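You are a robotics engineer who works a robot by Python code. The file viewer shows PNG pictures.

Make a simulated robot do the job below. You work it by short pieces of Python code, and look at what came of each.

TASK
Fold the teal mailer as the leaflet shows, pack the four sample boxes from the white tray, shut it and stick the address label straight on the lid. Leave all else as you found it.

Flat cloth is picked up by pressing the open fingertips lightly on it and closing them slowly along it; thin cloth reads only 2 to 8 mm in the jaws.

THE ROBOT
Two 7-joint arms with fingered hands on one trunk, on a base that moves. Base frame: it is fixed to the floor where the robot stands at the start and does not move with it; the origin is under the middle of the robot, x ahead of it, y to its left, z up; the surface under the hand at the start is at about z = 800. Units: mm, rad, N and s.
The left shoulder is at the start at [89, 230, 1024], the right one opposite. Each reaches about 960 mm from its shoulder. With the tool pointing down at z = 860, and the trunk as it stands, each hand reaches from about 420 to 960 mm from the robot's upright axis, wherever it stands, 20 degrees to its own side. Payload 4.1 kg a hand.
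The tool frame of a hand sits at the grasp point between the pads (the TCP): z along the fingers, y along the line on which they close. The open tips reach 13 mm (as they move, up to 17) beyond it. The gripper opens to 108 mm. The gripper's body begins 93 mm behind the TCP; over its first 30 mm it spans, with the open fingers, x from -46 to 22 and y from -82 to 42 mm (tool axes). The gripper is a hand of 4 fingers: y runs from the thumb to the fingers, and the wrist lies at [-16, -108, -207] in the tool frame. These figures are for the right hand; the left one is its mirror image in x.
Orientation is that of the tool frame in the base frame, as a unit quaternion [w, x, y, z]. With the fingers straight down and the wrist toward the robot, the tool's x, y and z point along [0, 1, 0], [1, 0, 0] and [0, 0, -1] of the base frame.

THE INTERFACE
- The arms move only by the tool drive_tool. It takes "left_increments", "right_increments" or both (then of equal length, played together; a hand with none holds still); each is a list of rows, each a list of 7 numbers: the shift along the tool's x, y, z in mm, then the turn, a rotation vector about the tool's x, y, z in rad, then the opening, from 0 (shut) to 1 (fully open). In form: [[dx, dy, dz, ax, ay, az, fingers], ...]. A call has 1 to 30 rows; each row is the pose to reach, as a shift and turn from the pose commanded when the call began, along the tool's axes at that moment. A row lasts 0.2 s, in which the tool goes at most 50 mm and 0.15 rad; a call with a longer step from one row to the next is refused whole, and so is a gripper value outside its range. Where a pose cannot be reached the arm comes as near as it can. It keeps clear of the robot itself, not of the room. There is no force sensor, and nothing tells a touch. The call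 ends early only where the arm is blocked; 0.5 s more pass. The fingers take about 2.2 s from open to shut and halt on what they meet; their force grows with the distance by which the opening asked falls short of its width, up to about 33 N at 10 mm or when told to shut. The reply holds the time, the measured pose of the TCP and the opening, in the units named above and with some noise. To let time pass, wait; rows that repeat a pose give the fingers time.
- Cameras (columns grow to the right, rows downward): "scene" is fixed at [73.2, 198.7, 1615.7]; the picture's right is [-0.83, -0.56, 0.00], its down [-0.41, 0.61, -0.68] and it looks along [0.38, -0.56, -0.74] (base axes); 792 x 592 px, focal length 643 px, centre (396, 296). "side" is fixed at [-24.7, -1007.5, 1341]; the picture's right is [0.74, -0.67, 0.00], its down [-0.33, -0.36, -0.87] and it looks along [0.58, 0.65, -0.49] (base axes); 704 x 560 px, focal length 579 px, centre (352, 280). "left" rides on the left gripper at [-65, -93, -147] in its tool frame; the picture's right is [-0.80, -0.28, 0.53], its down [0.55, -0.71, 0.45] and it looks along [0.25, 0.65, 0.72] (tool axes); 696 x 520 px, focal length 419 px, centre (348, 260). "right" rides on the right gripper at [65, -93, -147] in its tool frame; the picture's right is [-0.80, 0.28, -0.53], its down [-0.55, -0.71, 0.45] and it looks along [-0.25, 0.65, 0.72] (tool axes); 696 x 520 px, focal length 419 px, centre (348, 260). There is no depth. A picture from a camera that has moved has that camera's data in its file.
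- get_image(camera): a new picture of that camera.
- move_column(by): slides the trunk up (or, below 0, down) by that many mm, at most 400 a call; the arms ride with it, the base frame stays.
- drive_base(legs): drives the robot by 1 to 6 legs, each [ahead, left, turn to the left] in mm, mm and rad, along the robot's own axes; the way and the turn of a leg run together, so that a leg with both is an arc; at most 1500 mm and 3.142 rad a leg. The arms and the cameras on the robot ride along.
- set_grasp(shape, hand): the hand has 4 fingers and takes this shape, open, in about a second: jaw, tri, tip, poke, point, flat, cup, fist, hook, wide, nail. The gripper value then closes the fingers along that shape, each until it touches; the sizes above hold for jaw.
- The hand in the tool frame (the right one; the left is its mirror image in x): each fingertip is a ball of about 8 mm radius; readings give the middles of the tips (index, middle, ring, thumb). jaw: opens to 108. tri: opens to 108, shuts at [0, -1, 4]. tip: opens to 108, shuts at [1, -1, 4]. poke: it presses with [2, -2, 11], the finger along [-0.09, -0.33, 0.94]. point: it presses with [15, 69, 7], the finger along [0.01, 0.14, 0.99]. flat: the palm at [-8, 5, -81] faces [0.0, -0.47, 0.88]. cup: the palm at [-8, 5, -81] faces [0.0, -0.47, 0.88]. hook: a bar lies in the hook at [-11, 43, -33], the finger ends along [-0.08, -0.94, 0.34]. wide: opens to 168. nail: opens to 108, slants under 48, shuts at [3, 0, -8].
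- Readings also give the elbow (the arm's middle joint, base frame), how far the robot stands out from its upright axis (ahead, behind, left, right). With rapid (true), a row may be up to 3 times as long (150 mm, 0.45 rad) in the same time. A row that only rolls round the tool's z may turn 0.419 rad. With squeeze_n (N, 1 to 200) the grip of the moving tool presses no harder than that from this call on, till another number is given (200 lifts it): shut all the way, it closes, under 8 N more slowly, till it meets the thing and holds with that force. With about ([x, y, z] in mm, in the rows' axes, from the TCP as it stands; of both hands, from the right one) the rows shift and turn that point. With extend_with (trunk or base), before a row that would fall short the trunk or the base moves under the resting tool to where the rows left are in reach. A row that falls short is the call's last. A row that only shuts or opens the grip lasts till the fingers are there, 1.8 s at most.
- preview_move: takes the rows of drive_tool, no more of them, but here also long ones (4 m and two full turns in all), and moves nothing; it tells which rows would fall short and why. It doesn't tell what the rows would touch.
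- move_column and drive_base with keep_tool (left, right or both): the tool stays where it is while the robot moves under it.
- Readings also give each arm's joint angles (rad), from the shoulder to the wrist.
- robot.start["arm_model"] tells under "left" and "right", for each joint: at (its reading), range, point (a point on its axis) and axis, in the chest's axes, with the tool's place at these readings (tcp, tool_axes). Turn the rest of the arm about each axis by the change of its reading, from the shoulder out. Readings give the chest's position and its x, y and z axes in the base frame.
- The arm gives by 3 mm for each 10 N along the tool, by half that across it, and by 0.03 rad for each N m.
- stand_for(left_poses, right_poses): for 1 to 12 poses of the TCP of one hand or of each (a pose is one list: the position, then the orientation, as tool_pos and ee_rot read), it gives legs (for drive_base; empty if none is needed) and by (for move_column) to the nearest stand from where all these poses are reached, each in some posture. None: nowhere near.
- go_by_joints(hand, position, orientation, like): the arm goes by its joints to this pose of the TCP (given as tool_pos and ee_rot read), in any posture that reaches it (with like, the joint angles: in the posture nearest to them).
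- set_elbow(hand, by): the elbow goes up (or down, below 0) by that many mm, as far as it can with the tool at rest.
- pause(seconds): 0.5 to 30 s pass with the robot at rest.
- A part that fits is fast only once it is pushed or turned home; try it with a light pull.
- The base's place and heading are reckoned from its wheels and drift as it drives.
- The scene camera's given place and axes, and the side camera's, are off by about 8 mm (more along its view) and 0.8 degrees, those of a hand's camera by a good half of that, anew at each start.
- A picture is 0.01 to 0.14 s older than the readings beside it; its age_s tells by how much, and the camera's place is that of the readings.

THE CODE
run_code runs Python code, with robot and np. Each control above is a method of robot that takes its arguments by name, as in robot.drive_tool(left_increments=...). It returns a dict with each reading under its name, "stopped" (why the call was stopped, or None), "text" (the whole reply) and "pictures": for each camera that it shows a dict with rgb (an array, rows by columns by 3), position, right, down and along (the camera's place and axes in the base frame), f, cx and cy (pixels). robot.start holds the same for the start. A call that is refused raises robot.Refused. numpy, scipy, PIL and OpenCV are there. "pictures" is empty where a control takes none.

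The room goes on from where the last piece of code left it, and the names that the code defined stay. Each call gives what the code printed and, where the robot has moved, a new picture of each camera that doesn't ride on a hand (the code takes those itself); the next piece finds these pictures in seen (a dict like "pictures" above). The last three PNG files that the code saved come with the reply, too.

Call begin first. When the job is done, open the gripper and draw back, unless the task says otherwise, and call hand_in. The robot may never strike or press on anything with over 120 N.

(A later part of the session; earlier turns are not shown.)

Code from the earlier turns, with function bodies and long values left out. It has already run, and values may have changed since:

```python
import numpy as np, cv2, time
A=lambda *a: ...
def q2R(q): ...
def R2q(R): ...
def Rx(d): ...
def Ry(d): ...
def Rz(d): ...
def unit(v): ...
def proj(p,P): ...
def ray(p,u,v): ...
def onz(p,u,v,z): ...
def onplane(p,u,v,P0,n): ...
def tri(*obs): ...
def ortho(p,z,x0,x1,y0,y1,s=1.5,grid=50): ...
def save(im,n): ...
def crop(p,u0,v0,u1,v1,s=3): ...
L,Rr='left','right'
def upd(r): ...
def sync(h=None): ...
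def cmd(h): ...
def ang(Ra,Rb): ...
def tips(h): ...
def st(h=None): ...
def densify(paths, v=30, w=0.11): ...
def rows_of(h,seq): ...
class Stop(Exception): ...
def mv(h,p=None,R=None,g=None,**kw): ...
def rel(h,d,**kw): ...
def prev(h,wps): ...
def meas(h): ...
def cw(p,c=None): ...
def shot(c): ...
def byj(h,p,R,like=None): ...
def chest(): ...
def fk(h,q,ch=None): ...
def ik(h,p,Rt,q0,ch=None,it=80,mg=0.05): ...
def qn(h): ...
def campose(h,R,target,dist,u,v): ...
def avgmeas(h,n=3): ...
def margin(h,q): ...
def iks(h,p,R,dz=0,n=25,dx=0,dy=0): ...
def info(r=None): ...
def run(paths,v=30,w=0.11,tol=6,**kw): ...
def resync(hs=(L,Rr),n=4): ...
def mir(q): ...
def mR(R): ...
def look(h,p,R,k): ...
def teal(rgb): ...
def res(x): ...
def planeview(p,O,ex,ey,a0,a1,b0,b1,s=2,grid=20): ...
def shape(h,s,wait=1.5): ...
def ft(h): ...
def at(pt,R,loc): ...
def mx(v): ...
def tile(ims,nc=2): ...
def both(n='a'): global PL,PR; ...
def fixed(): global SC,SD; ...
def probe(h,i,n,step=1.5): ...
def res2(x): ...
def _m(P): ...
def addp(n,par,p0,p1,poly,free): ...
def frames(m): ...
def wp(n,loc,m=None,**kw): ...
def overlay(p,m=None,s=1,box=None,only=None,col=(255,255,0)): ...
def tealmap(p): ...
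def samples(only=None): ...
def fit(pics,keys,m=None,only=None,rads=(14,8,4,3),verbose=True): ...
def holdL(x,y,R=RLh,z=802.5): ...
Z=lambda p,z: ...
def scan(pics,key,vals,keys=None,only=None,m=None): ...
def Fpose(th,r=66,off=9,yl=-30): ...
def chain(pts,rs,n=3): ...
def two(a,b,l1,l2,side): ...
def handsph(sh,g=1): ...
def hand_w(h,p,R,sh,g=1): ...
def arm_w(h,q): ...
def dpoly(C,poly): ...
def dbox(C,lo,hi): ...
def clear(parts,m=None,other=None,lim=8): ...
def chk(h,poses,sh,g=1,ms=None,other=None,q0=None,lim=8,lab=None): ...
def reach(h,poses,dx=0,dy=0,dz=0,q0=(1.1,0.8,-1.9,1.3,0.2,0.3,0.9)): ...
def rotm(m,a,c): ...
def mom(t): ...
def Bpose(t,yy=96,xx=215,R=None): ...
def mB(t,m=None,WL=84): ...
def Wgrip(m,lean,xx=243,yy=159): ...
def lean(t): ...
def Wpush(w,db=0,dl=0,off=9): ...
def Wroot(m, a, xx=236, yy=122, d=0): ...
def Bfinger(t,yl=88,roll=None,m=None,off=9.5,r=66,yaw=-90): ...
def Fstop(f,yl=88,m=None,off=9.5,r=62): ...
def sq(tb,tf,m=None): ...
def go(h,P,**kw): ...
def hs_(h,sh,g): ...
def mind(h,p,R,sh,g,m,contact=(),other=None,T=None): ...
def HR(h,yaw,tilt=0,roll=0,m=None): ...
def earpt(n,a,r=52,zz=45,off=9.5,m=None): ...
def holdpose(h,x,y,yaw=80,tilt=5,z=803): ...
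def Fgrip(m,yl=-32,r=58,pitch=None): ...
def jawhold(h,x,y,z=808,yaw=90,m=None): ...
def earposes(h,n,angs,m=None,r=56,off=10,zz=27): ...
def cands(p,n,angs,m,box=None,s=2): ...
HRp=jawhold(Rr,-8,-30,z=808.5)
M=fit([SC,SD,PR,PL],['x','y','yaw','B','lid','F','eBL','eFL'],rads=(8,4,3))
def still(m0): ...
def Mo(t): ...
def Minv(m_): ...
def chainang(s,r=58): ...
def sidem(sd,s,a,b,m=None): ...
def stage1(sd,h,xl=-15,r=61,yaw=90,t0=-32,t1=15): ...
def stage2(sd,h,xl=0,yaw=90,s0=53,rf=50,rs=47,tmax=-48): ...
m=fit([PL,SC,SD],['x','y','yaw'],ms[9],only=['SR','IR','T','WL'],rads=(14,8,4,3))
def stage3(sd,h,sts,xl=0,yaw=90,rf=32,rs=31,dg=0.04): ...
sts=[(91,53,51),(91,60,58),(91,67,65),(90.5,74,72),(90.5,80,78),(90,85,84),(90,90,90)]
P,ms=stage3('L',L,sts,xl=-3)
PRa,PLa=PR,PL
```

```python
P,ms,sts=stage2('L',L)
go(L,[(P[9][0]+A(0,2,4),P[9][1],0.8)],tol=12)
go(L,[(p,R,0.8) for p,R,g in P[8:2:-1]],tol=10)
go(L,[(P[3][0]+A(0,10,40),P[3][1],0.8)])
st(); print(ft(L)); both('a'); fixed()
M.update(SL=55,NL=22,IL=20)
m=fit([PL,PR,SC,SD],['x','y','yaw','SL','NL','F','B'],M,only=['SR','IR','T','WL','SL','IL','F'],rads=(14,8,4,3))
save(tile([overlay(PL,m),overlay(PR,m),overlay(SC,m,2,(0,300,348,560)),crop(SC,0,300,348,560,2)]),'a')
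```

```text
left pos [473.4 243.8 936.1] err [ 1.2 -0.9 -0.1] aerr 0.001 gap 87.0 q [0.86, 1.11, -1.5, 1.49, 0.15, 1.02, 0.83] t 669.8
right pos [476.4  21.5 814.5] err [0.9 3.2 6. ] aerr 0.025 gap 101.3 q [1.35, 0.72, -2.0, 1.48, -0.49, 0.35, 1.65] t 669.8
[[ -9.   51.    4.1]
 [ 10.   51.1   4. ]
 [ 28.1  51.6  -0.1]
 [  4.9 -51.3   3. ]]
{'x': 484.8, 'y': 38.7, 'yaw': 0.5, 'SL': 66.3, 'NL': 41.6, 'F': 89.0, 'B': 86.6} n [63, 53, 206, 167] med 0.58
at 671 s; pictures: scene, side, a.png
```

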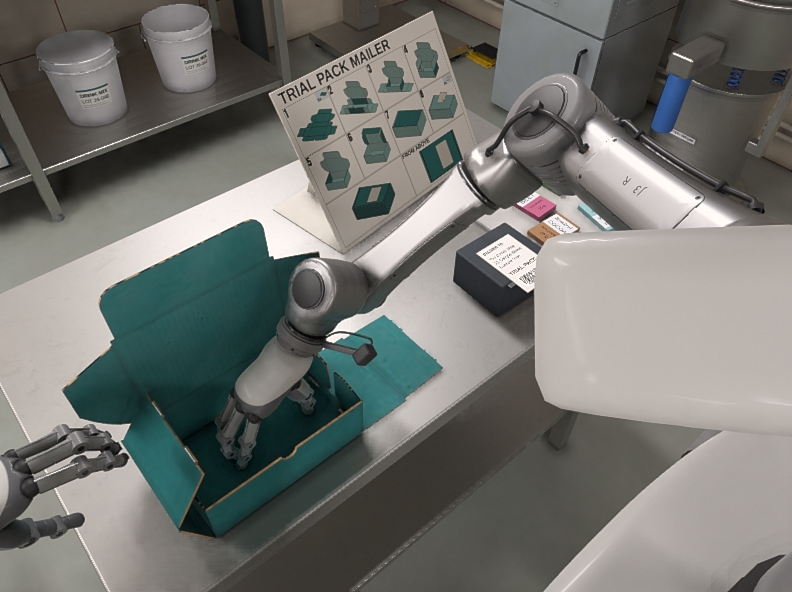

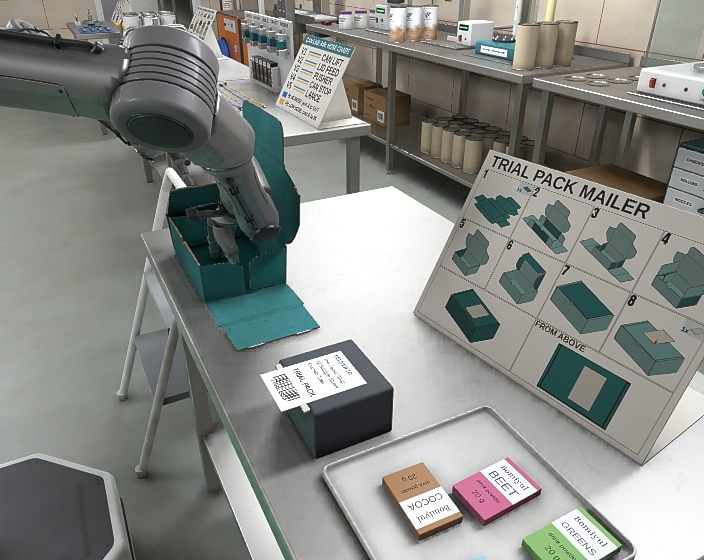

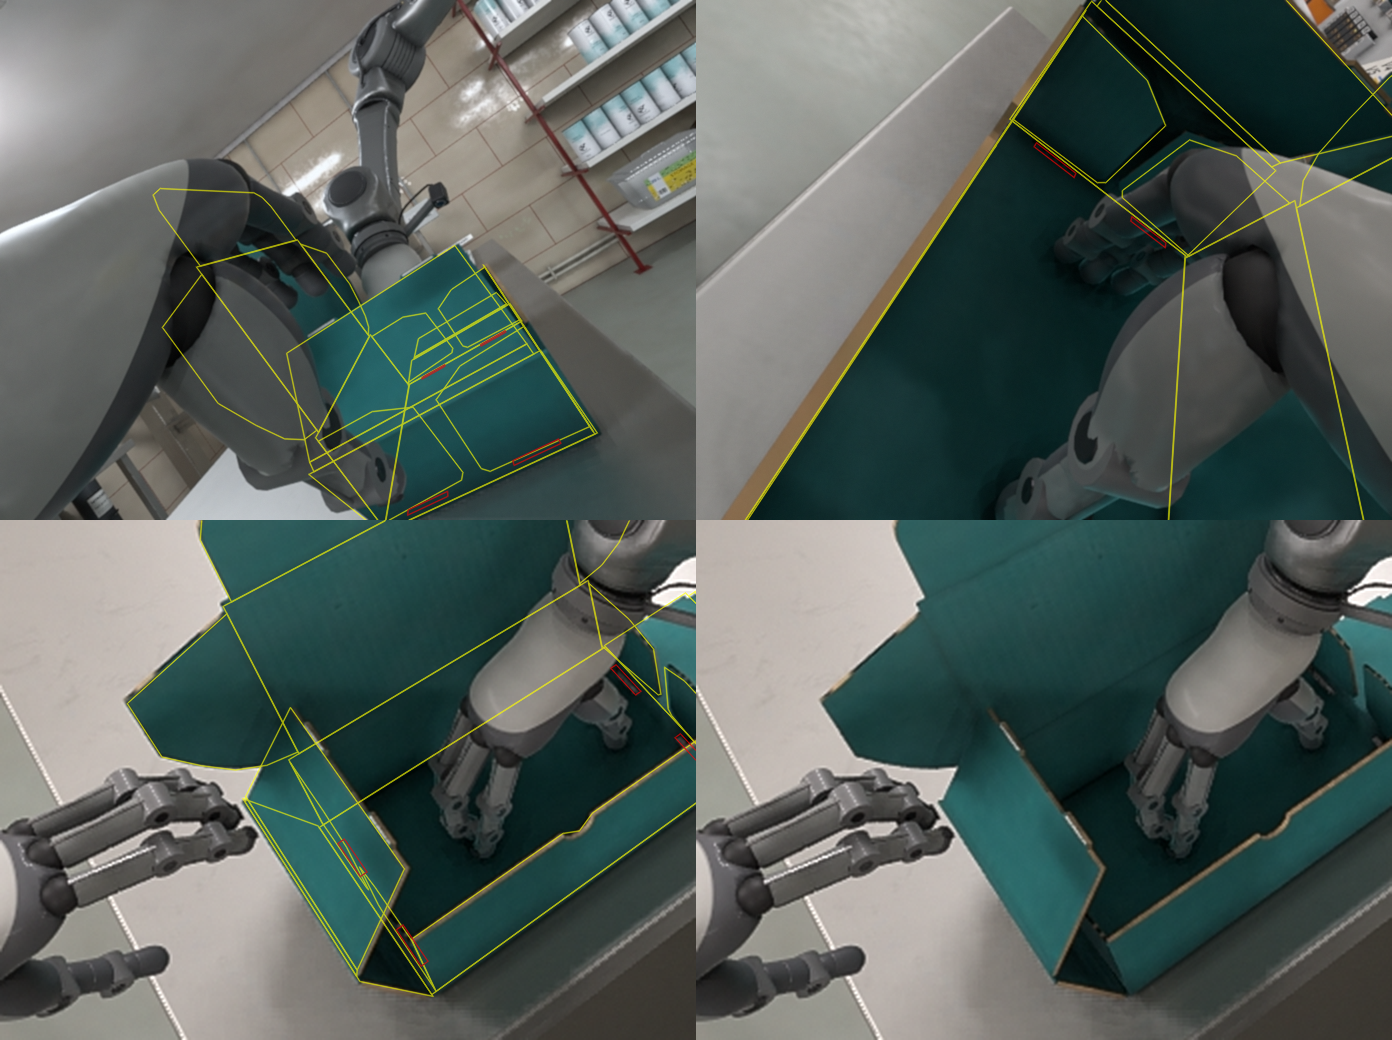

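```python
M.update({k:m[k] for k in ['x','y','yaw','F','B','SL']}); M.update(NL=32,IL=30)
print(HRp, cmd(Rr))
rel(Rr,(0,0,18),tol=12)
mv(Rr,g=0.75); 
Rh=cmd(Rr)[1]
ph=wp('base',(-6,-45,0)); ph[2]=822
chk(Rr,[(ph,Rh),(Z(ph,814),Rh)],'jaw',0.75,ms=M,lim=14)
go(Rr,[(ph,Rh,None)]); print(ft(Rr))
go(Rr,[(Z(ph,807.5),Rh,None)],tol=12); st(Rr); print(tips(Rr))
def stage2b(sd,h,sts,g,xl=0,yaw=90,rf=50,tmax=-48,off=2.5):
    sg=1 if sd=='L' else -1;P=[];ms=[];mxs=-1 if h==L else 1;w=7.5+54*g
    for s,a,b in sts:
        mm=sidem(sd,s,a,b);pf=wp('I'+sd,(xl,sg*(205+rf),-9.3),mm);Rs,ts=frames(mm)['S'+sd]
        for t in np.arange(tmax,1,0.5)[::-1]:
            R=HR(h,yaw,t);p=at(pf,R,(-7*mxs,w,4));th=(p+R@A(0,-w,3)-ts)@Rs
            if -th[2]<9.3+off: break
        P.append((p,R,g));ms.append(mm)
    return P,ms
sts=[(58,30,28),(66,32,30),(76,35,33),(84,38,36),(88,42,40),(89,46,44),(89,50,48),(89.5,54,52)]
P,ms=stage2b('L',L,sts,0.55,xl=-2)
oth=hand_w(Rr,*meas(Rr),'jaw',0.75);oth.update(arm_w(Rr,qn(Rr)))
q=chk(L,P,'jaw',0.55,ms=ms,other=oth,lab=sts)
print([(np.round(p[0]),round(np.degrees(np.arcsin(p[1][2,1]))),np.round(p[0]+p[1]@A(0,-37,3))) for p in P])
print([clear(oth,sidem('L',91,a,a),lim=30) for a in (45,55,65)])
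```

```text
(array([475.5,  18.3, 808.5]), array([[-1.,  0.,  0.],
       [ 0.,  1.,  0.],
       [ 0.,  0., -1.]])) (array([475.5,  18.3, 808.5]), array([[-1.,  0.,  0.],
       [ 0.,  1.,  0.],
       [ 0.,  0., -1.]]))
0 ik0 mg0.55 i/base:9 m/base:9 t/base:10 t/eFR:10 i/table:12 m/table:12 t/table:12 r/base:13
1 ik0 mg0.56 i/base:1 m/base:1 t/base:2 i/table:4 m/table:4 t/table:4 r/base:5 r/table:8 t/eFR:10
[[  8.1  48.7   3.6]
 [-10.   48.7   3.8]
 [-27.1  49.1   0.1]
 [ -4.9 -49.    3.5]]
right pos [481.3  -5.  814.4] err [2.2 1.3 6.9] aerr 0.009 gap 80.7 q [1.34, 0.76, -2.01, 1.47, -0.49, 0.38, 1.62] t 676.3
[[472.4  44.  810.6]
 [491.1  41.5 811.9]
 [508.5  44.1 814.7]
 [486.2 -54.  810.7]]
(58, 30, 28) ik0 mg1.01 i/IL:0 m/IL:0 r/IL:4
(66, 32, 30) ik0 mg1.06 i/IL:0 m/IL:0 r/IL:4
(76, 35, 33) ik0 mg1.06 i/IL:0 m/IL:0 r/IL:4 t/SL:7
(84, 38, 36) ik0 mg1.02 i/IL:0 m/IL:0 t/SL:2 r/IL:4
(88, 42, 40) ik0 mg0.93 i/IL:0 m/IL:0 t/SL:2 r/IL:4 t/eFL:8
(89, 46, 44) ik0 mg0.88 i/IL:0 m/IL:0 t/SL:2 r/IL:4 t/eFL:6
(89, 50, 48) ik0 mg0.86 i/IL:0 m/IL:0 t/SL:2 r/IL:4 t/eFL:6
(89.5, 54, 52) ik0 mg0.85 i/IL:0 m/IL:0 t/SL:2 r/IL:3 t/eFL:6
[(array([474., 215., 897.]), 48, array([474., 238., 868.])), (array([474., 194., 898.]), 48, array([474., 217., 869.])), (array([475., 168., 894.]), 48, array([474., 191., 865.])), (array([475., 151., 889.]), 42, array([475., 177., 862.])), (array([475., 143., 884.]), 33, array([475., 172., 861.])), (array([475., 140., 879.]), 29, array([475., 171., 858.])), (array([475., 140., 872.]), 28, array([475., 171., 853.])), (array([475., 139., 865.]), 27, array([475., 170., 845.]))]
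['i/base:2 t/base:2 m/base:2 i/table:4 t/table:4 m/table:4 r/base:6 r/table:9 t/eFR:11 t/eBR:16 t/SR:21 palm/WR:26 fore/WR:29', 'i/base:2 t/base:2 m/base:2 i/table:4 t/table:4 m/table:4 r/base:6 r/table:9 t/eFR:11 t/eBR:16 t/SR:21 palm/WR:26 fore/WR:29 i/IL:29 m/IL:29 r/IL:29', 'i/base:2 t/base:2 m/base:2 i/table:4 t/table:4 m/table:4 r/base:6 r/table:9 t/eFR:11 t/eBR:16 t/SR:21 palm/WR:26 fore/WR:29']
at 676 s; pictures: scene, side
```

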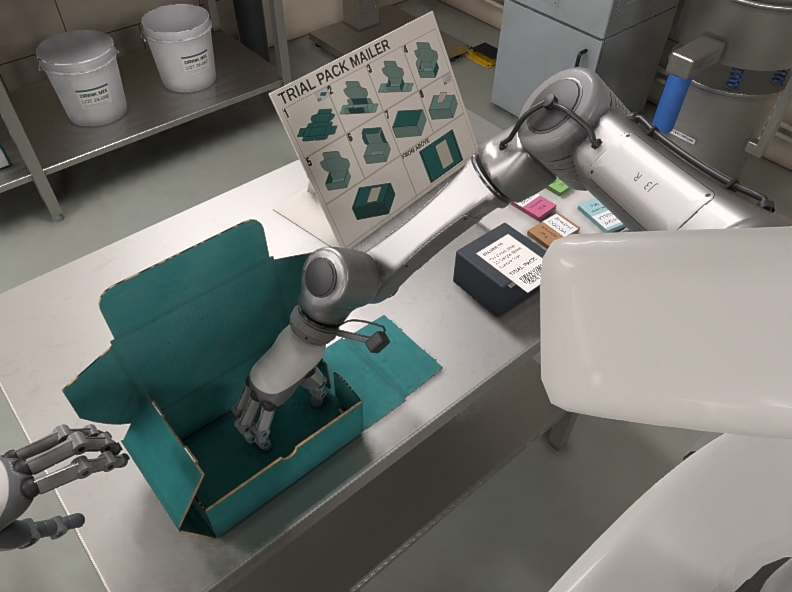

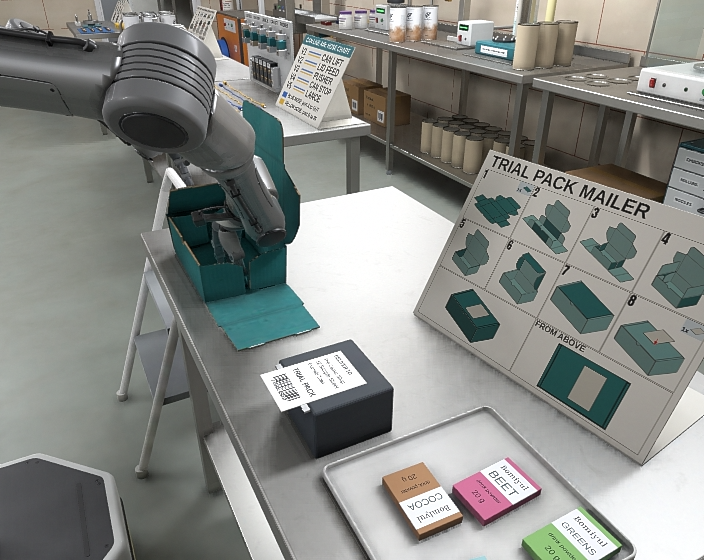

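```python
sts=sts+[(90,58,56)]
P,ms=stage2b('L',L,sts,0.55,xl=-2)
mv(L,g=0.55); upd(robot.pause(seconds=0.7))
go(L,P[:6],tol=8); st(); print(ft(L))
go(L,P[6:],tol=8,v=10); st(); print(ft(L),tips(L))
both('a'); fixed()
m=fit([PL,PR,SC,SD],['x','y','yaw'],ms[-1],only=['SR','IR','T','WL','F'],rads=(8,4,3))
save(tile([overlay(PL,m),overlay(PR,m),overlay(SC,m,2,(0,300,348,560)),crop(SC,0,300,348,560,2)]),'a')
```

```text
left pos [475.2 139.3 878.9] err [ 0.3 -1.   0.3] aerr 0.004 gap 59.2 q [1.03, 0.96, -1.66, 1.57, -0.02, 0.59, 1.0] t 680.5
right pos [480.1  -6.9 814.3] err [ 0.9 -0.6  6.8] aerr 0.011 gap 81.4 q [1.34, 0.76, -2.0, 1.48, -0.49, 0.38, 1.62] t 680.5
[[ -9.1  37.    4. ]
 [  9.4  38.3   4.4]
 [ 28.5  37.3   0.4]
 [  4.5 -38.6   3.4]]
left pos [475.8 139.3 856.7] err [0.9 0.5 0.2] aerr 0.007 gap 59.8 q [1.02, 0.92, -1.68, 1.53, -0.03, 0.58, 0.99] t 681.5
right pos [480.1  -6.9 814.1] err [ 0.9 -0.6  6.6] aerr 0.016 gap 80.1 q [1.34, 0.77, -2.0, 1.48, -0.49, 0.38, 1.61] t 681.5
[[ -9.1  37.    4. ]
 [  9.4  38.3   4.4]
 [ 28.5  37.3   0.4]
 [  4.5 -38.6   3.4]] [[467.1 104.6 870.4]
 [485.6 103.4 870.6]
 [504.7 106.3 873.6]
 [479.9 171.9 835.7]]
{'x': 484.2, 'y': 39.4, 'yaw': 0.4} n [56, 20, 156, 133] med 0.91
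at 681 s; pictures: scene, side, a.png
```

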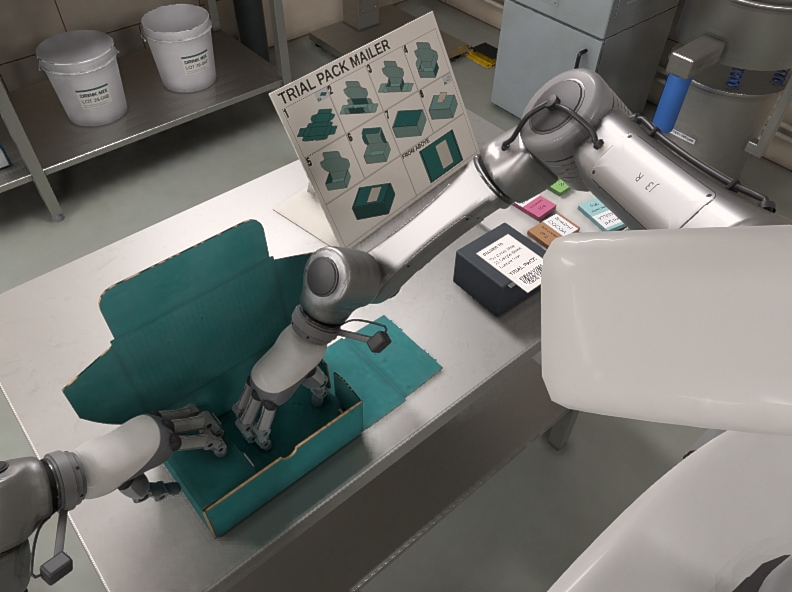

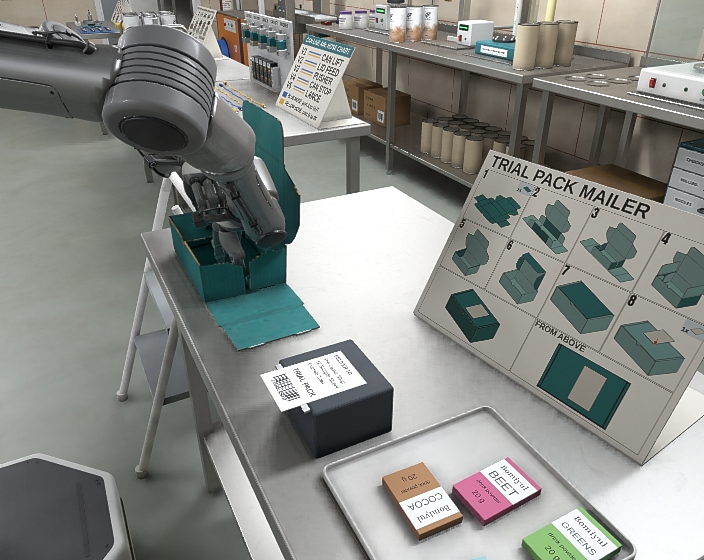

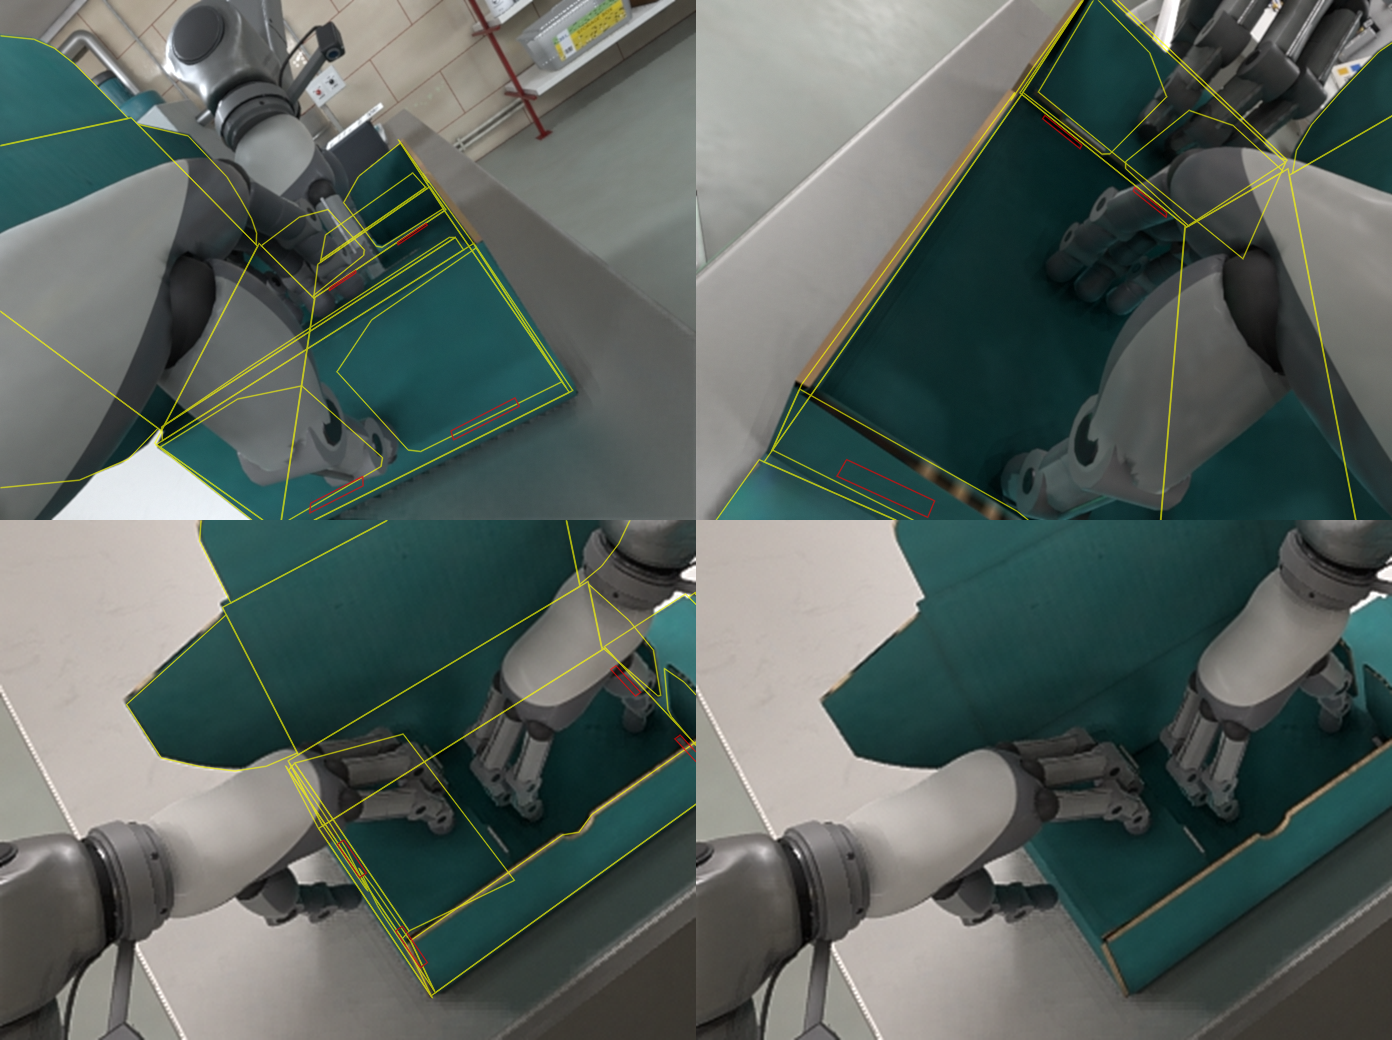

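```python
M.update(x=484.5,y=39.2,yaw=0.4)
sts=[(90,63,61),(90,68,66),(90,74,72),(90,80,78),(90,85,84),(90,90,90)]
P,ms=stage3('L',L,sts,xl=-6,rf=50,rs=47,dg=0.0)
print([(np.round(p[0]),round(np.degrees(np.arcsin(p[1][2,1]))),round(p[2],2)) for p in P])
go(L,P[:3],w=0.05,tol=8,squeeze_n=10); st(); print(ft(L),tips(L)); PRa=shot(Rr)
go(L,P[3:5],w=0.05,tol=8,squeeze_n=10); st(); print(ft(L),tips(L))
both('a'); fixed()
save(tile([PRa['rgb'],PR['rgb'],overlay(PL,ms[4]),crop(SC,0,300,348,560,2)]),'a')
```

```text
[(array([478., 139., 849.]), 26, 0.49), (array([478., 141., 845.]), 20, 0.43), (array([478., 144., 841.]), 14, 0.34), (array([478., 148., 838.]), 7, 0.26), (array([478., 152., 835.]), 0, 0.18), (array([478., 156., 834.]), 0, 0.09)]
left pos [478.2 144.5 840.6] err [ 0.4  0.7 -0.6] aerr 0.006 gap 44.0 q [1.22, 0.9, -1.9, 1.57, -0.14, 0.43, 1.18] t 683.1
right pos [481.6  -4.9 815.5] err [2.4 1.5 8. ] aerr 0.007 gap 78.0 q [1.35, 0.76, -2.01, 1.47, -0.49, 0.38, 1.62] t 683.1
[[ -9.7  29.6   4.3]
 [  9.6  29.9   3.7]
 [ 27.7  29.9   0.2]
 [  1.8 -27.9   2.9]] [[468.8 114.6 843.5]
 [488.1 114.7 844.2]
 [506.2 115.7 847.7]
 [479.8 170.9 831.1]]
left pos [478.5 152.1 835.7] err [0.8 0.6 0.5] aerr 0.001 gap 25.6 q [1.45, 0.81, -2.16, 1.58, -0.2, 0.33, 1.39] t 685.0
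right pos [481.5  -4.9 815.5] err [2.3 1.5 8. ] aerr 0.009 gap 77.7 q [1.34, 0.76, -2.01, 1.47, -0.49, 0.39, 1.62] t 685.0
[[ -9.5  19.5   3.9]
 [  9.4  18.5   2.7]
 [ 26.9  20.1   0. ]
 [  0.8 -19.2   1.5]] [[469.1 132.5 831.9]
 [488.  133.7 833.1]
 [505.5 132.2 835.8]
 [479.2 171.3 834.1]]
at 685 s; pictures: scene, side, a.png
```

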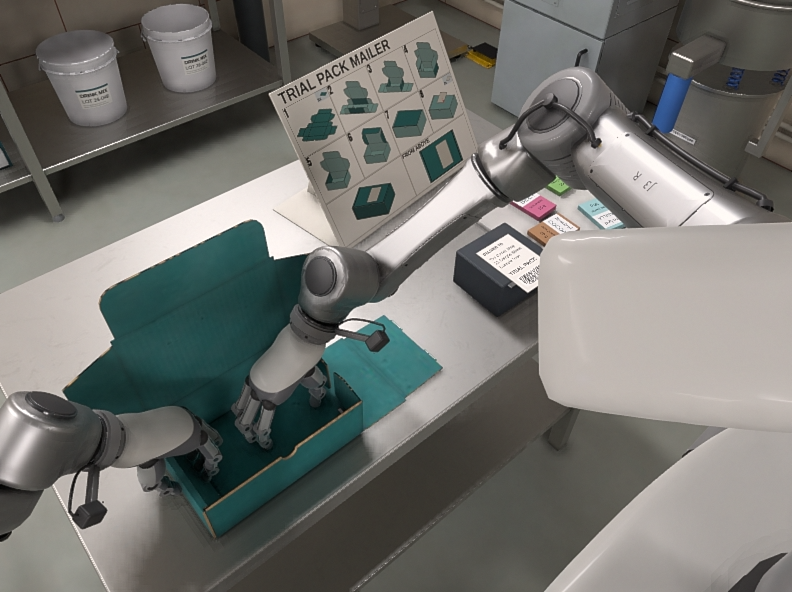

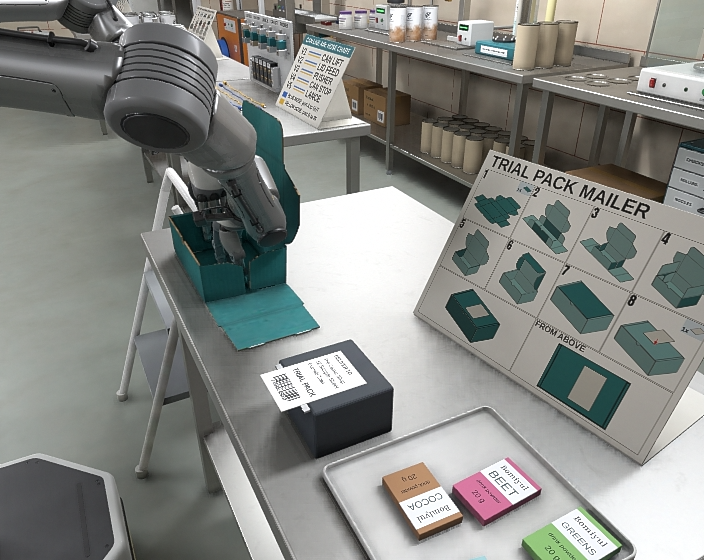

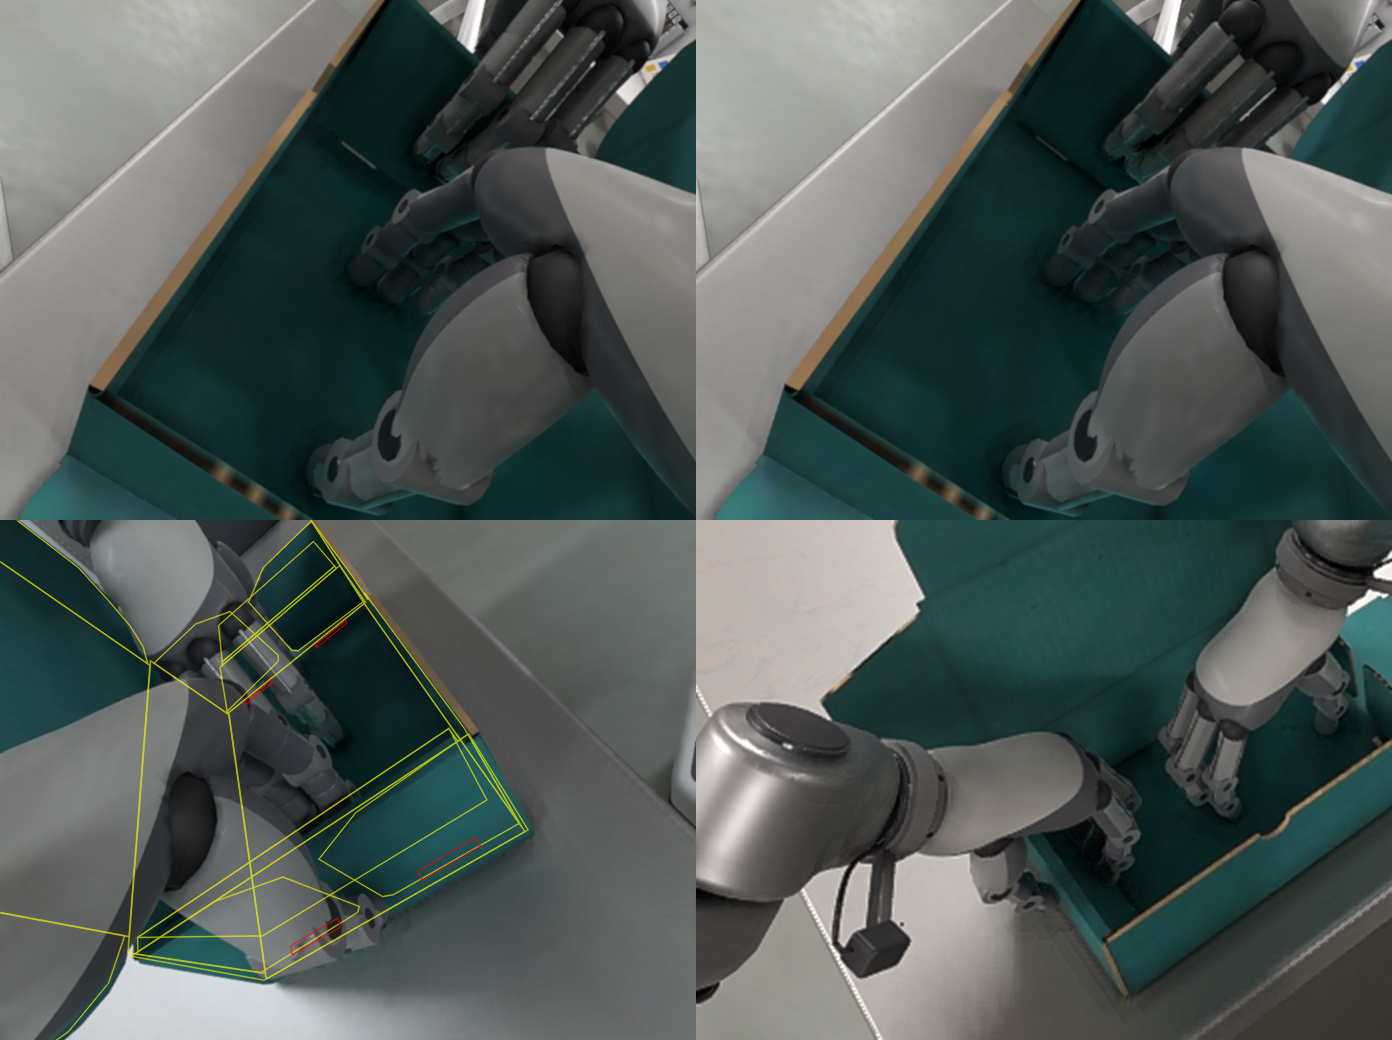

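```python
go(L,[(P[5][0]+A(0,0,-3),P[5][1],0.0)],tol=8,squeeze_n=25); upd(robot.pause(seconds=1.5)); st(); print(ft(L),tips(L))
both('a'); fixed()
save(tile([crop(PR,250,0,600,260,2),PL['rgb']]),'a')
```

```text
left pos [478.3 152.7 834.5] err [ 0.7 -3.4  4. ] aerr 0.004 gap 23.1 q [1.45, 0.81, -2.16, 1.58, -0.2, 0.34, 1.38] t 687.2
right pos [481.4  -5.2 815.5] err [2.2 1.1 8. ] aerr 0.009 gap 78.0 q [1.34, 0.76, -2.01, 1.47, -0.49, 0.39, 1.62] t 687.2
[[ -8.9  18.    4.3]
 [  9.7  19.3   3. ]
 [ 26.8  18.    0.5]
 [ -0.5 -16.8   1.6]] [[469.5 134.7 830.3]
 [488.1 133.5 831.6]
 [505.2 134.9 834.1]
 [477.8 169.5 832.8]]
at 687 s; pictures: scene, side, a.png
```

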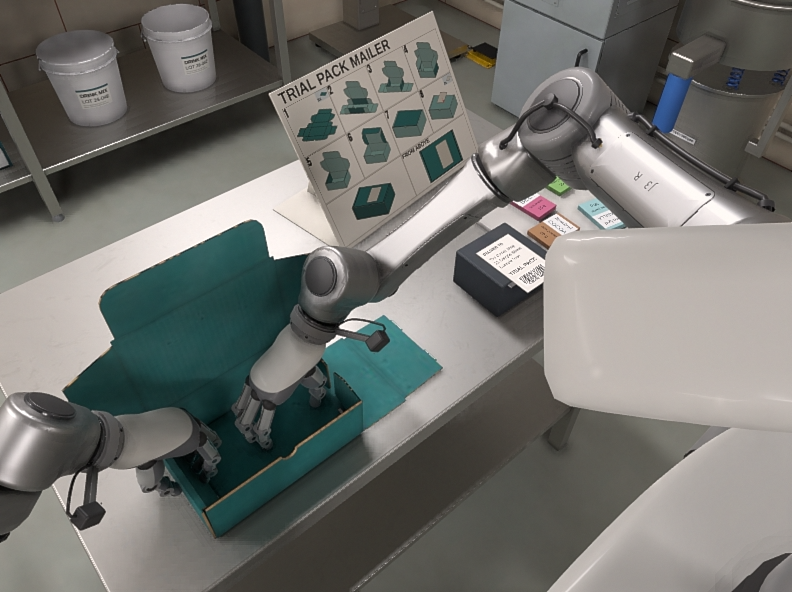

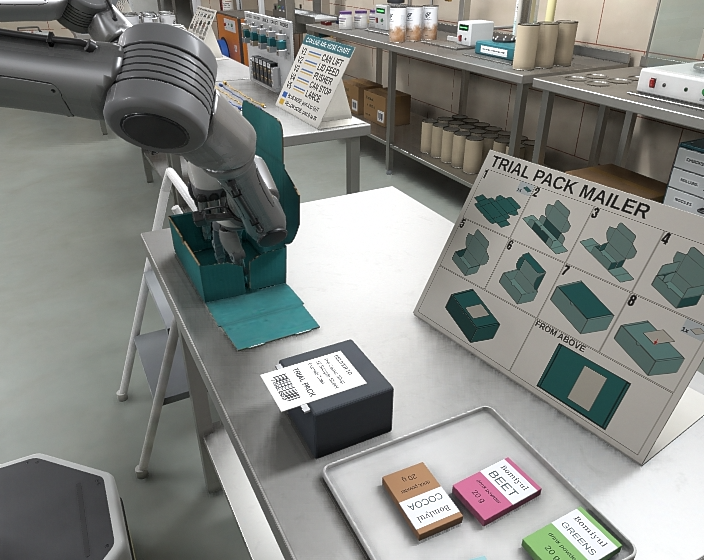

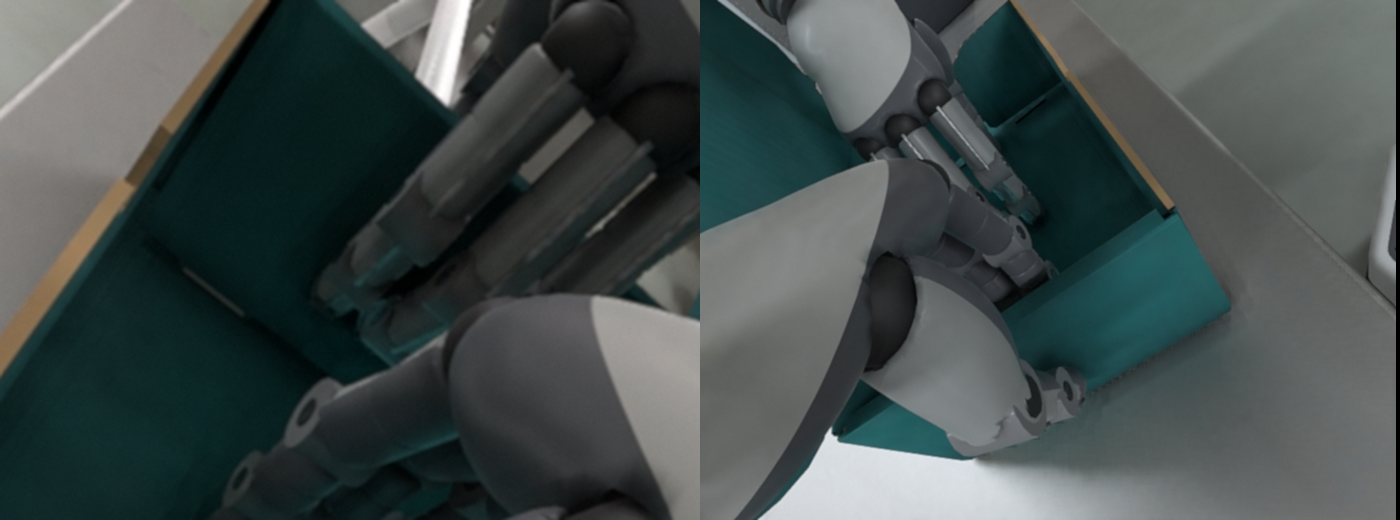

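```python
go(L,[(cmd(L)[0]+A(0,0,6),None or cmd(L)[1],0.0)],tol=8,squeeze_n=200); upd(robot.pause(seconds=1.5)); st(); print(ft(L),tips(L))
both('a'); fixed()
save(tile([crop(PR,250,0,600,260,2),PL['rgb']]),'a')
```

```text
left pos [478.5 158.1 835.8] err [ 0.8  1.9 -0.8] aerr 0.003 gap 8.2 q [1.45, 0.82, -2.16, 1.59, -0.2, 0.34, 1.38] t 689.6
right pos [481.3  -4.8 815.4] err [2.1 1.5 7.9] aerr 0.009 gap 78.3 q [1.34, 0.76, -2.0, 1.47, -0.49, 0.39, 1.62] t 689.6
[[-8.2 10.3  3.5]
 [10.9  9.5  1.7]
 [28.2 11.1 -2.3]
 [-0.7 -9.5  0.9]] [[470.4 147.7 832.3]
 [489.5 148.6 834.1]
 [506.8 147.1 838. ]
 [477.8 167.6 834.9]]
at 690 s; pictures: scene, side, a.png
```

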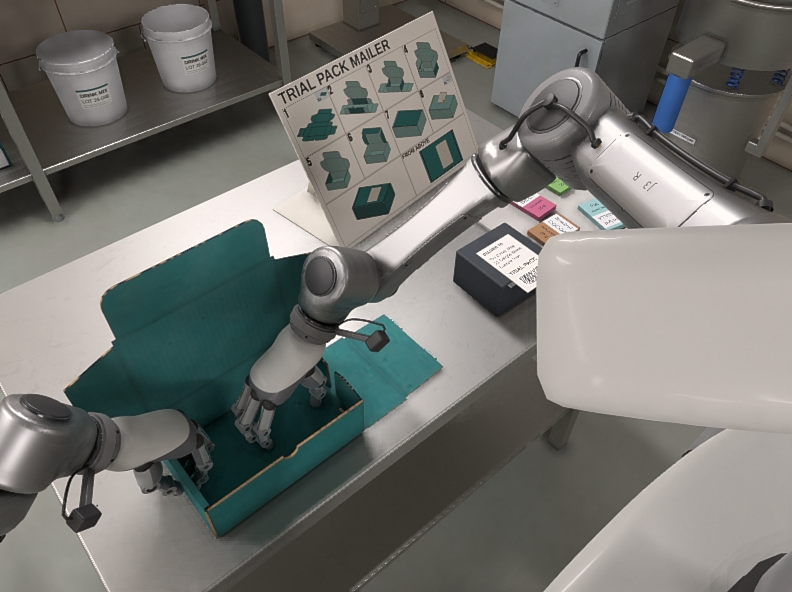

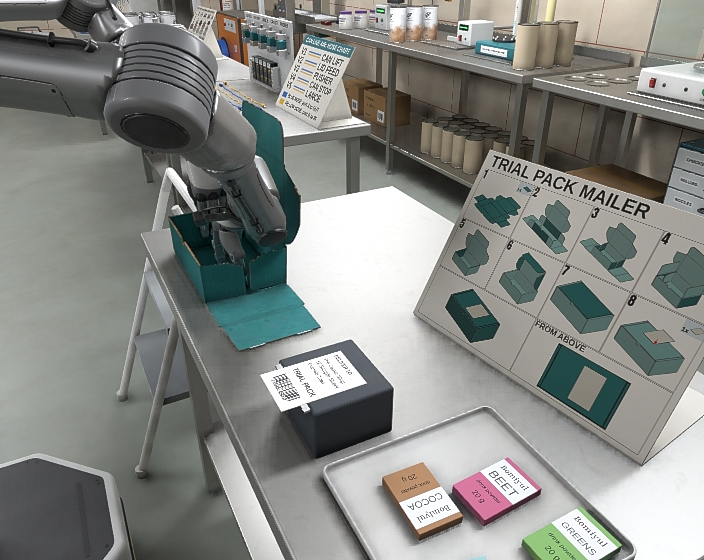

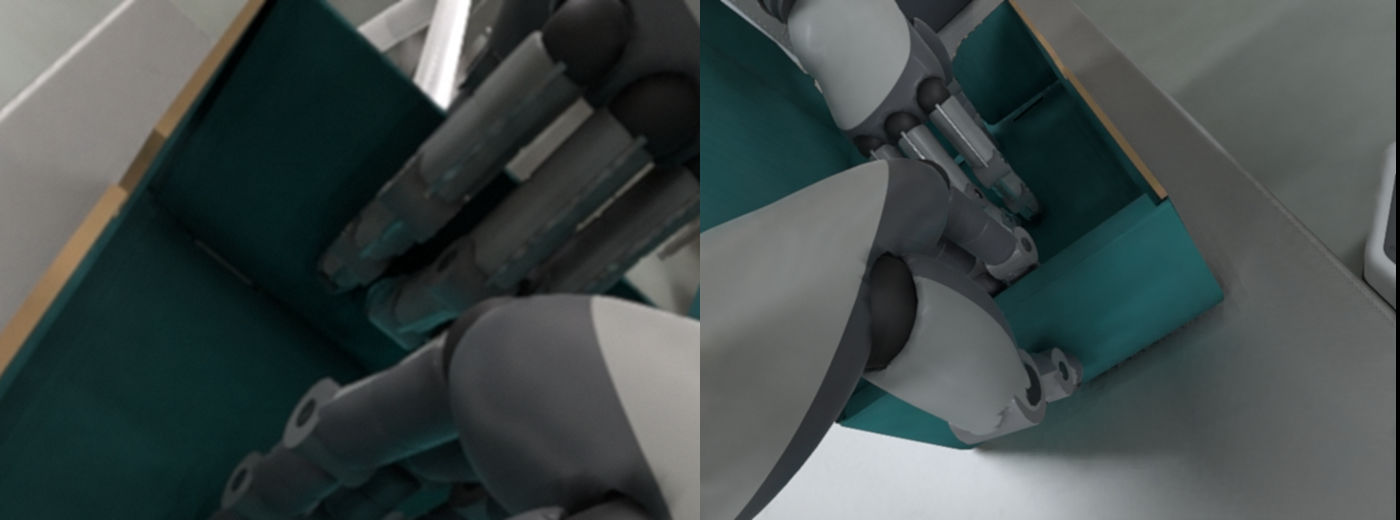

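```python
mv(L,g=0.3); upd(robot.pause(seconds=1.0)); st(L); print(ft(L)); PRa=shot(Rr)
rel(L,(0,0,100))
both('a'); fixed()
M.update(SL=90,NL=90,IL=90)
m=fit([PL,PR,SC,SD],['x','y','yaw','F','B','SL'],M,only=['SR','IR','T','WL','F','SL'],rads=(8,4,3))
save(tile([crop(PRa,250,0,600,260,2),crop(PR,250,0,600,260,2),PL['rgb'],overlay(SC,m,2,(0,300,348,560))]),'a')
```

```text
left pos [478.  156.8 836.2] err [ 0.4  0.6 -0.3] aerr 0.002 gap 31.4 q [1.45, 0.82, -2.16, 1.59, -0.2, 0.34, 1.38] t 692.9
[[ -7.9  23.1   5.5]
 [  9.7  24.4   5.1]
 [ 28.2  25.2   0.4]
 [  2.4 -24.7   3.1]]
{'x': 484.1, 'y': 39.1, 'yaw': 0.7, 'F': 90.4, 'B': 86.6, 'SL': 89.3} n [88, 40, 140, 143] med 0.54
at 694 s; pictures: scene, side, a.png
```

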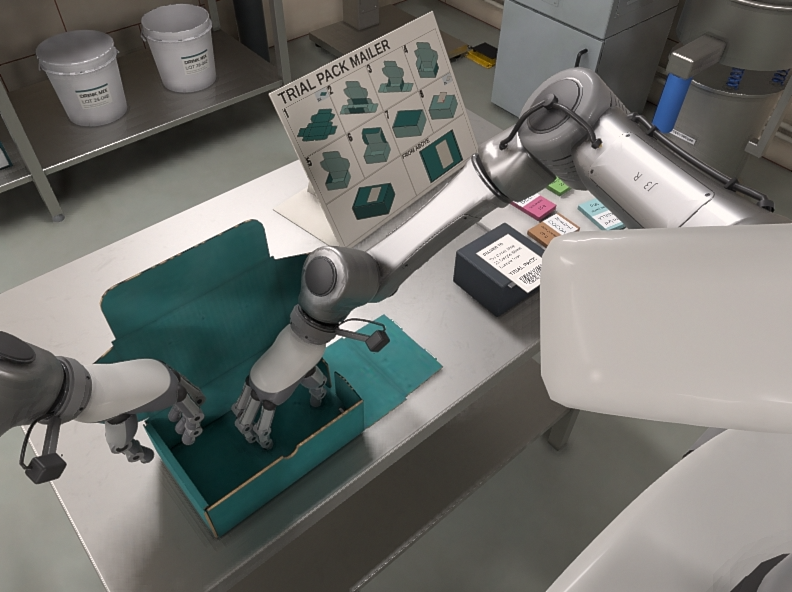

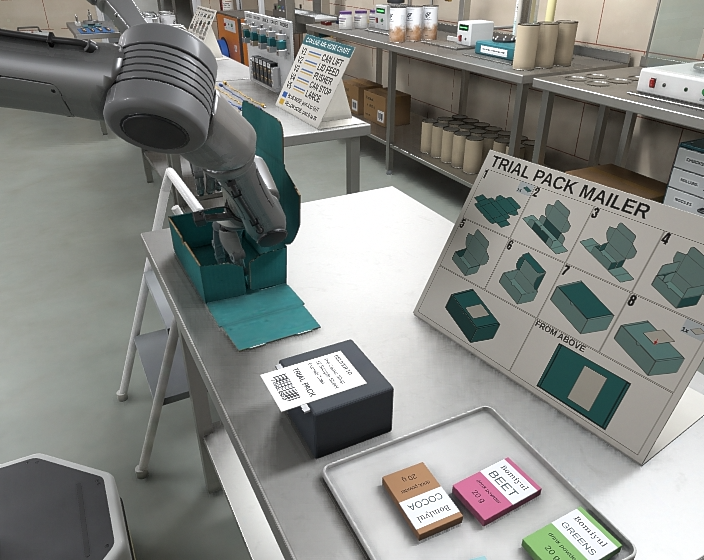

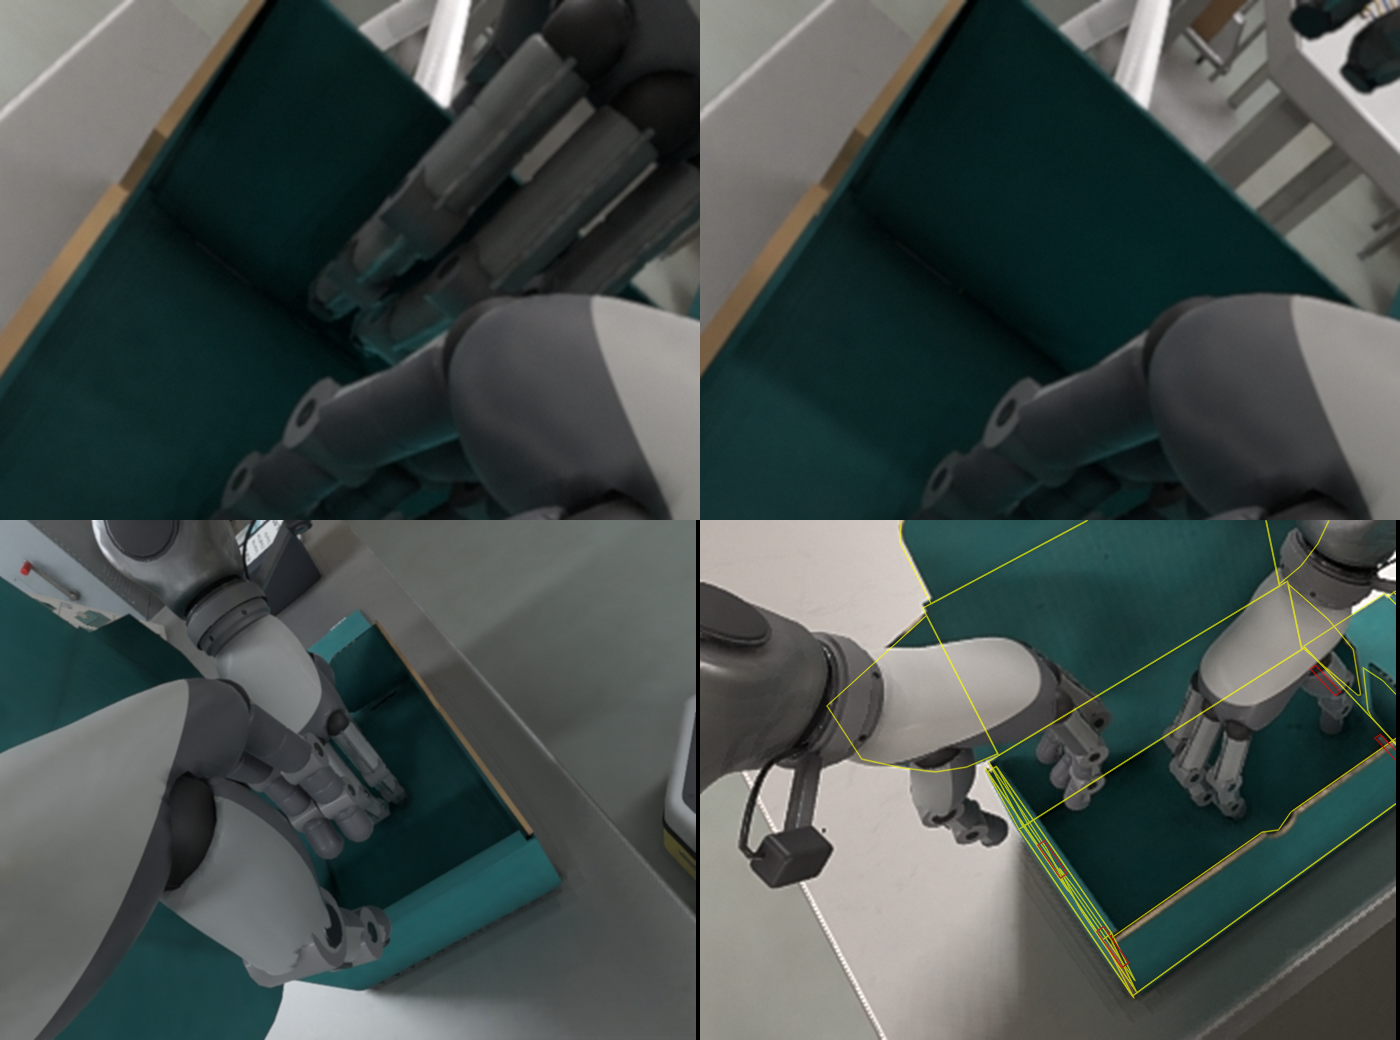

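```python
M.update({k:m[k] for k in ['x','y','yaw','F','B']})
M2=dict(M,x=399.,y=95.,yaw=0.)
Mold=dict(M); M.update(M2)
ph=wp('base',(0,45,0)); ph[2]=814
ql=chk(L,[(ph,HR(L,90))],'jaw',0.75,ms=M,lim=14); print(np.round(ql,2))
oth=hand_w(L,ph,HR(L,90),'jaw',0.75);oth.update(arm_w(L,ql))
P,ms,sts=stage1('R',Rr,xl=-57,t1=-2)
P,ms,sts=P[:12],ms[:12],sts[:12]
pre=[(P[0][0]+A(0,-30,60),P[0][1]),(P[0][0]+A(0,-30,-5),P[0][1]),(P[0][0]+A(0,0,-5),P[0][1])]
q=chk(Rr,pre+P,'nail',0.42,ms=[M]*3+ms,other=oth,lab=['p']*3+[np.round(s) for s in sts],lim=12)
print(np.round(q,2),[np.round(p[0]) for p in pre+P])
M.update(Mold)
```

```text
0 ik0 mg0.37 i/base:1 m/base:1 t/base:2 i/table:4 m/table:4 t/table:4 t/IL:5 r/base:5 t/NL:7 r/table:8 t/eFL:8 t/eBL:9 t/SL:11
[ 1.4  0.8 -2.2  1.8 -0.3  0.1  1.4]
p ik0 mg0.76 
p ik0 mg0.92 palm/disp:-7 i/IR:6 t/table:6 m/IR:10 r/IR:10
p ik0 mg0.88 t/IR:4 i/IR:6 palm/disp:6 t/table:6 i/NR:9 m/IR:9 r/IR:9
[0. 0. 0.] ik0 mg0.87 t/IR:-0 t/table:6 palm/disp:10
[5. 2. 2.] ik0 mg0.83 t/IR:-0 t/table:7
[10.  5.  4.] ik0 mg0.78 t/IR:-0
[17.  8.  7.] ik0 mg0.71 t/IR:-1
[25. 12. 11.] ik0 mg0.62 t/IR:-1
[35. 13. 12.] ik0 mg0.55 t/IR:-1
[45. 14. 13.] ik0 mg0.50 t/IR:-1 m/IR:11 r/IR:11
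[55. 15. 14.] ik0 mg0.46 t/IR:-1 m/IR:11 r/IR:11
[65. 16. 15.] ik0 mg0.44 t/IR:-1 m/IR:11 r/IR:11
[75. 18. 16.] ik0 mg0.44 t/IR:-1
[83. 19. 17.] ik0 mg0.44 t/IR:-1
[90. 20. 18.] ik0 mg0.46 t/IR:-1
[ 1.6  0.9 -2.1  2.1 -0.7  0.1  1.9] [array([ 340., -170.,  860.]), array([ 340., -170.,  795.]), array([ 340., -140.,  795.]), array([ 340., -140.,  800.]), array([ 340., -140.,  817.]), array([ 340., -139.,  835.]), array([ 340., -132.,  859.]), array([ 340., -118.,  882.]), array([ 340., -101.,  903.]), array([340., -80., 919.]), array([340., -56., 932.]), array([340., -30., 939.]), array([340.,  -2., 941.]), array([340.,  20., 939.]), array([340.,  39., 934.])]
at 694 s; pictures: none, as the robot has not moved
```

```python
rel(Rr,(0,0,20),tol=12); rel(Rr,(0,0,100))
go(Rr,[(A(420,-150,990),cmd(Rr)[1],None)])
Rl=HR(L,90)
pg=wp('base',(-6,117,0)); pg[2]=840
go(L,[(Z(pg,930),Rl,None),(pg,Rl,None)])
mv(L,g=0,squeeze_n=22); upd(robot.pause(seconds=1.0)); st(L)
d=A(399,148,0)-A(M['x'],M['y'],0)
go(L,[(pg+d+A(0,0,1),Rz(-M['yaw'])@Rl,None)],v=12,squeeze_n=22); st(L)
mv(L,g=0.3); upd(robot.pause(seconds=0.7)); rel(L,(0,0,100))
M.update(x=399,y=148,yaw=0)
both('a'); fixed()
m=fit([PL,PR,SC,SD],['x','y','yaw','F','B'],M,only=['SR','IR','T','WL','WR','F','SL'],rads=(10,6,4,3))
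save(tile([overlay(PL,m),overlay(PR,m)]),'a')
```

```text
left pos [478.3 156.2 838. ] err [ 1.6  0.3 -2. ] aerr 0.003 gap 0.8 q [1.46, 0.83, -2.17, 1.61, -0.2, 0.32, 1.4] t 704.1
left pos [391.3 266.1 840.4] err [-0.3  1.2 -0.6] aerr 0.003 gap 1.3 q [1.39, 1.14, -2.2, 1.86, -0.33, 0.3, 1.27] t 707.0
{'x': 395.0, 'y': 151.0, 'yaw': 0.6, 'F': 91.2, 'B': 85.8} n [120, 167, 156, 128] med 0.50
at 711 s; pictures: scene, side, a.png
```

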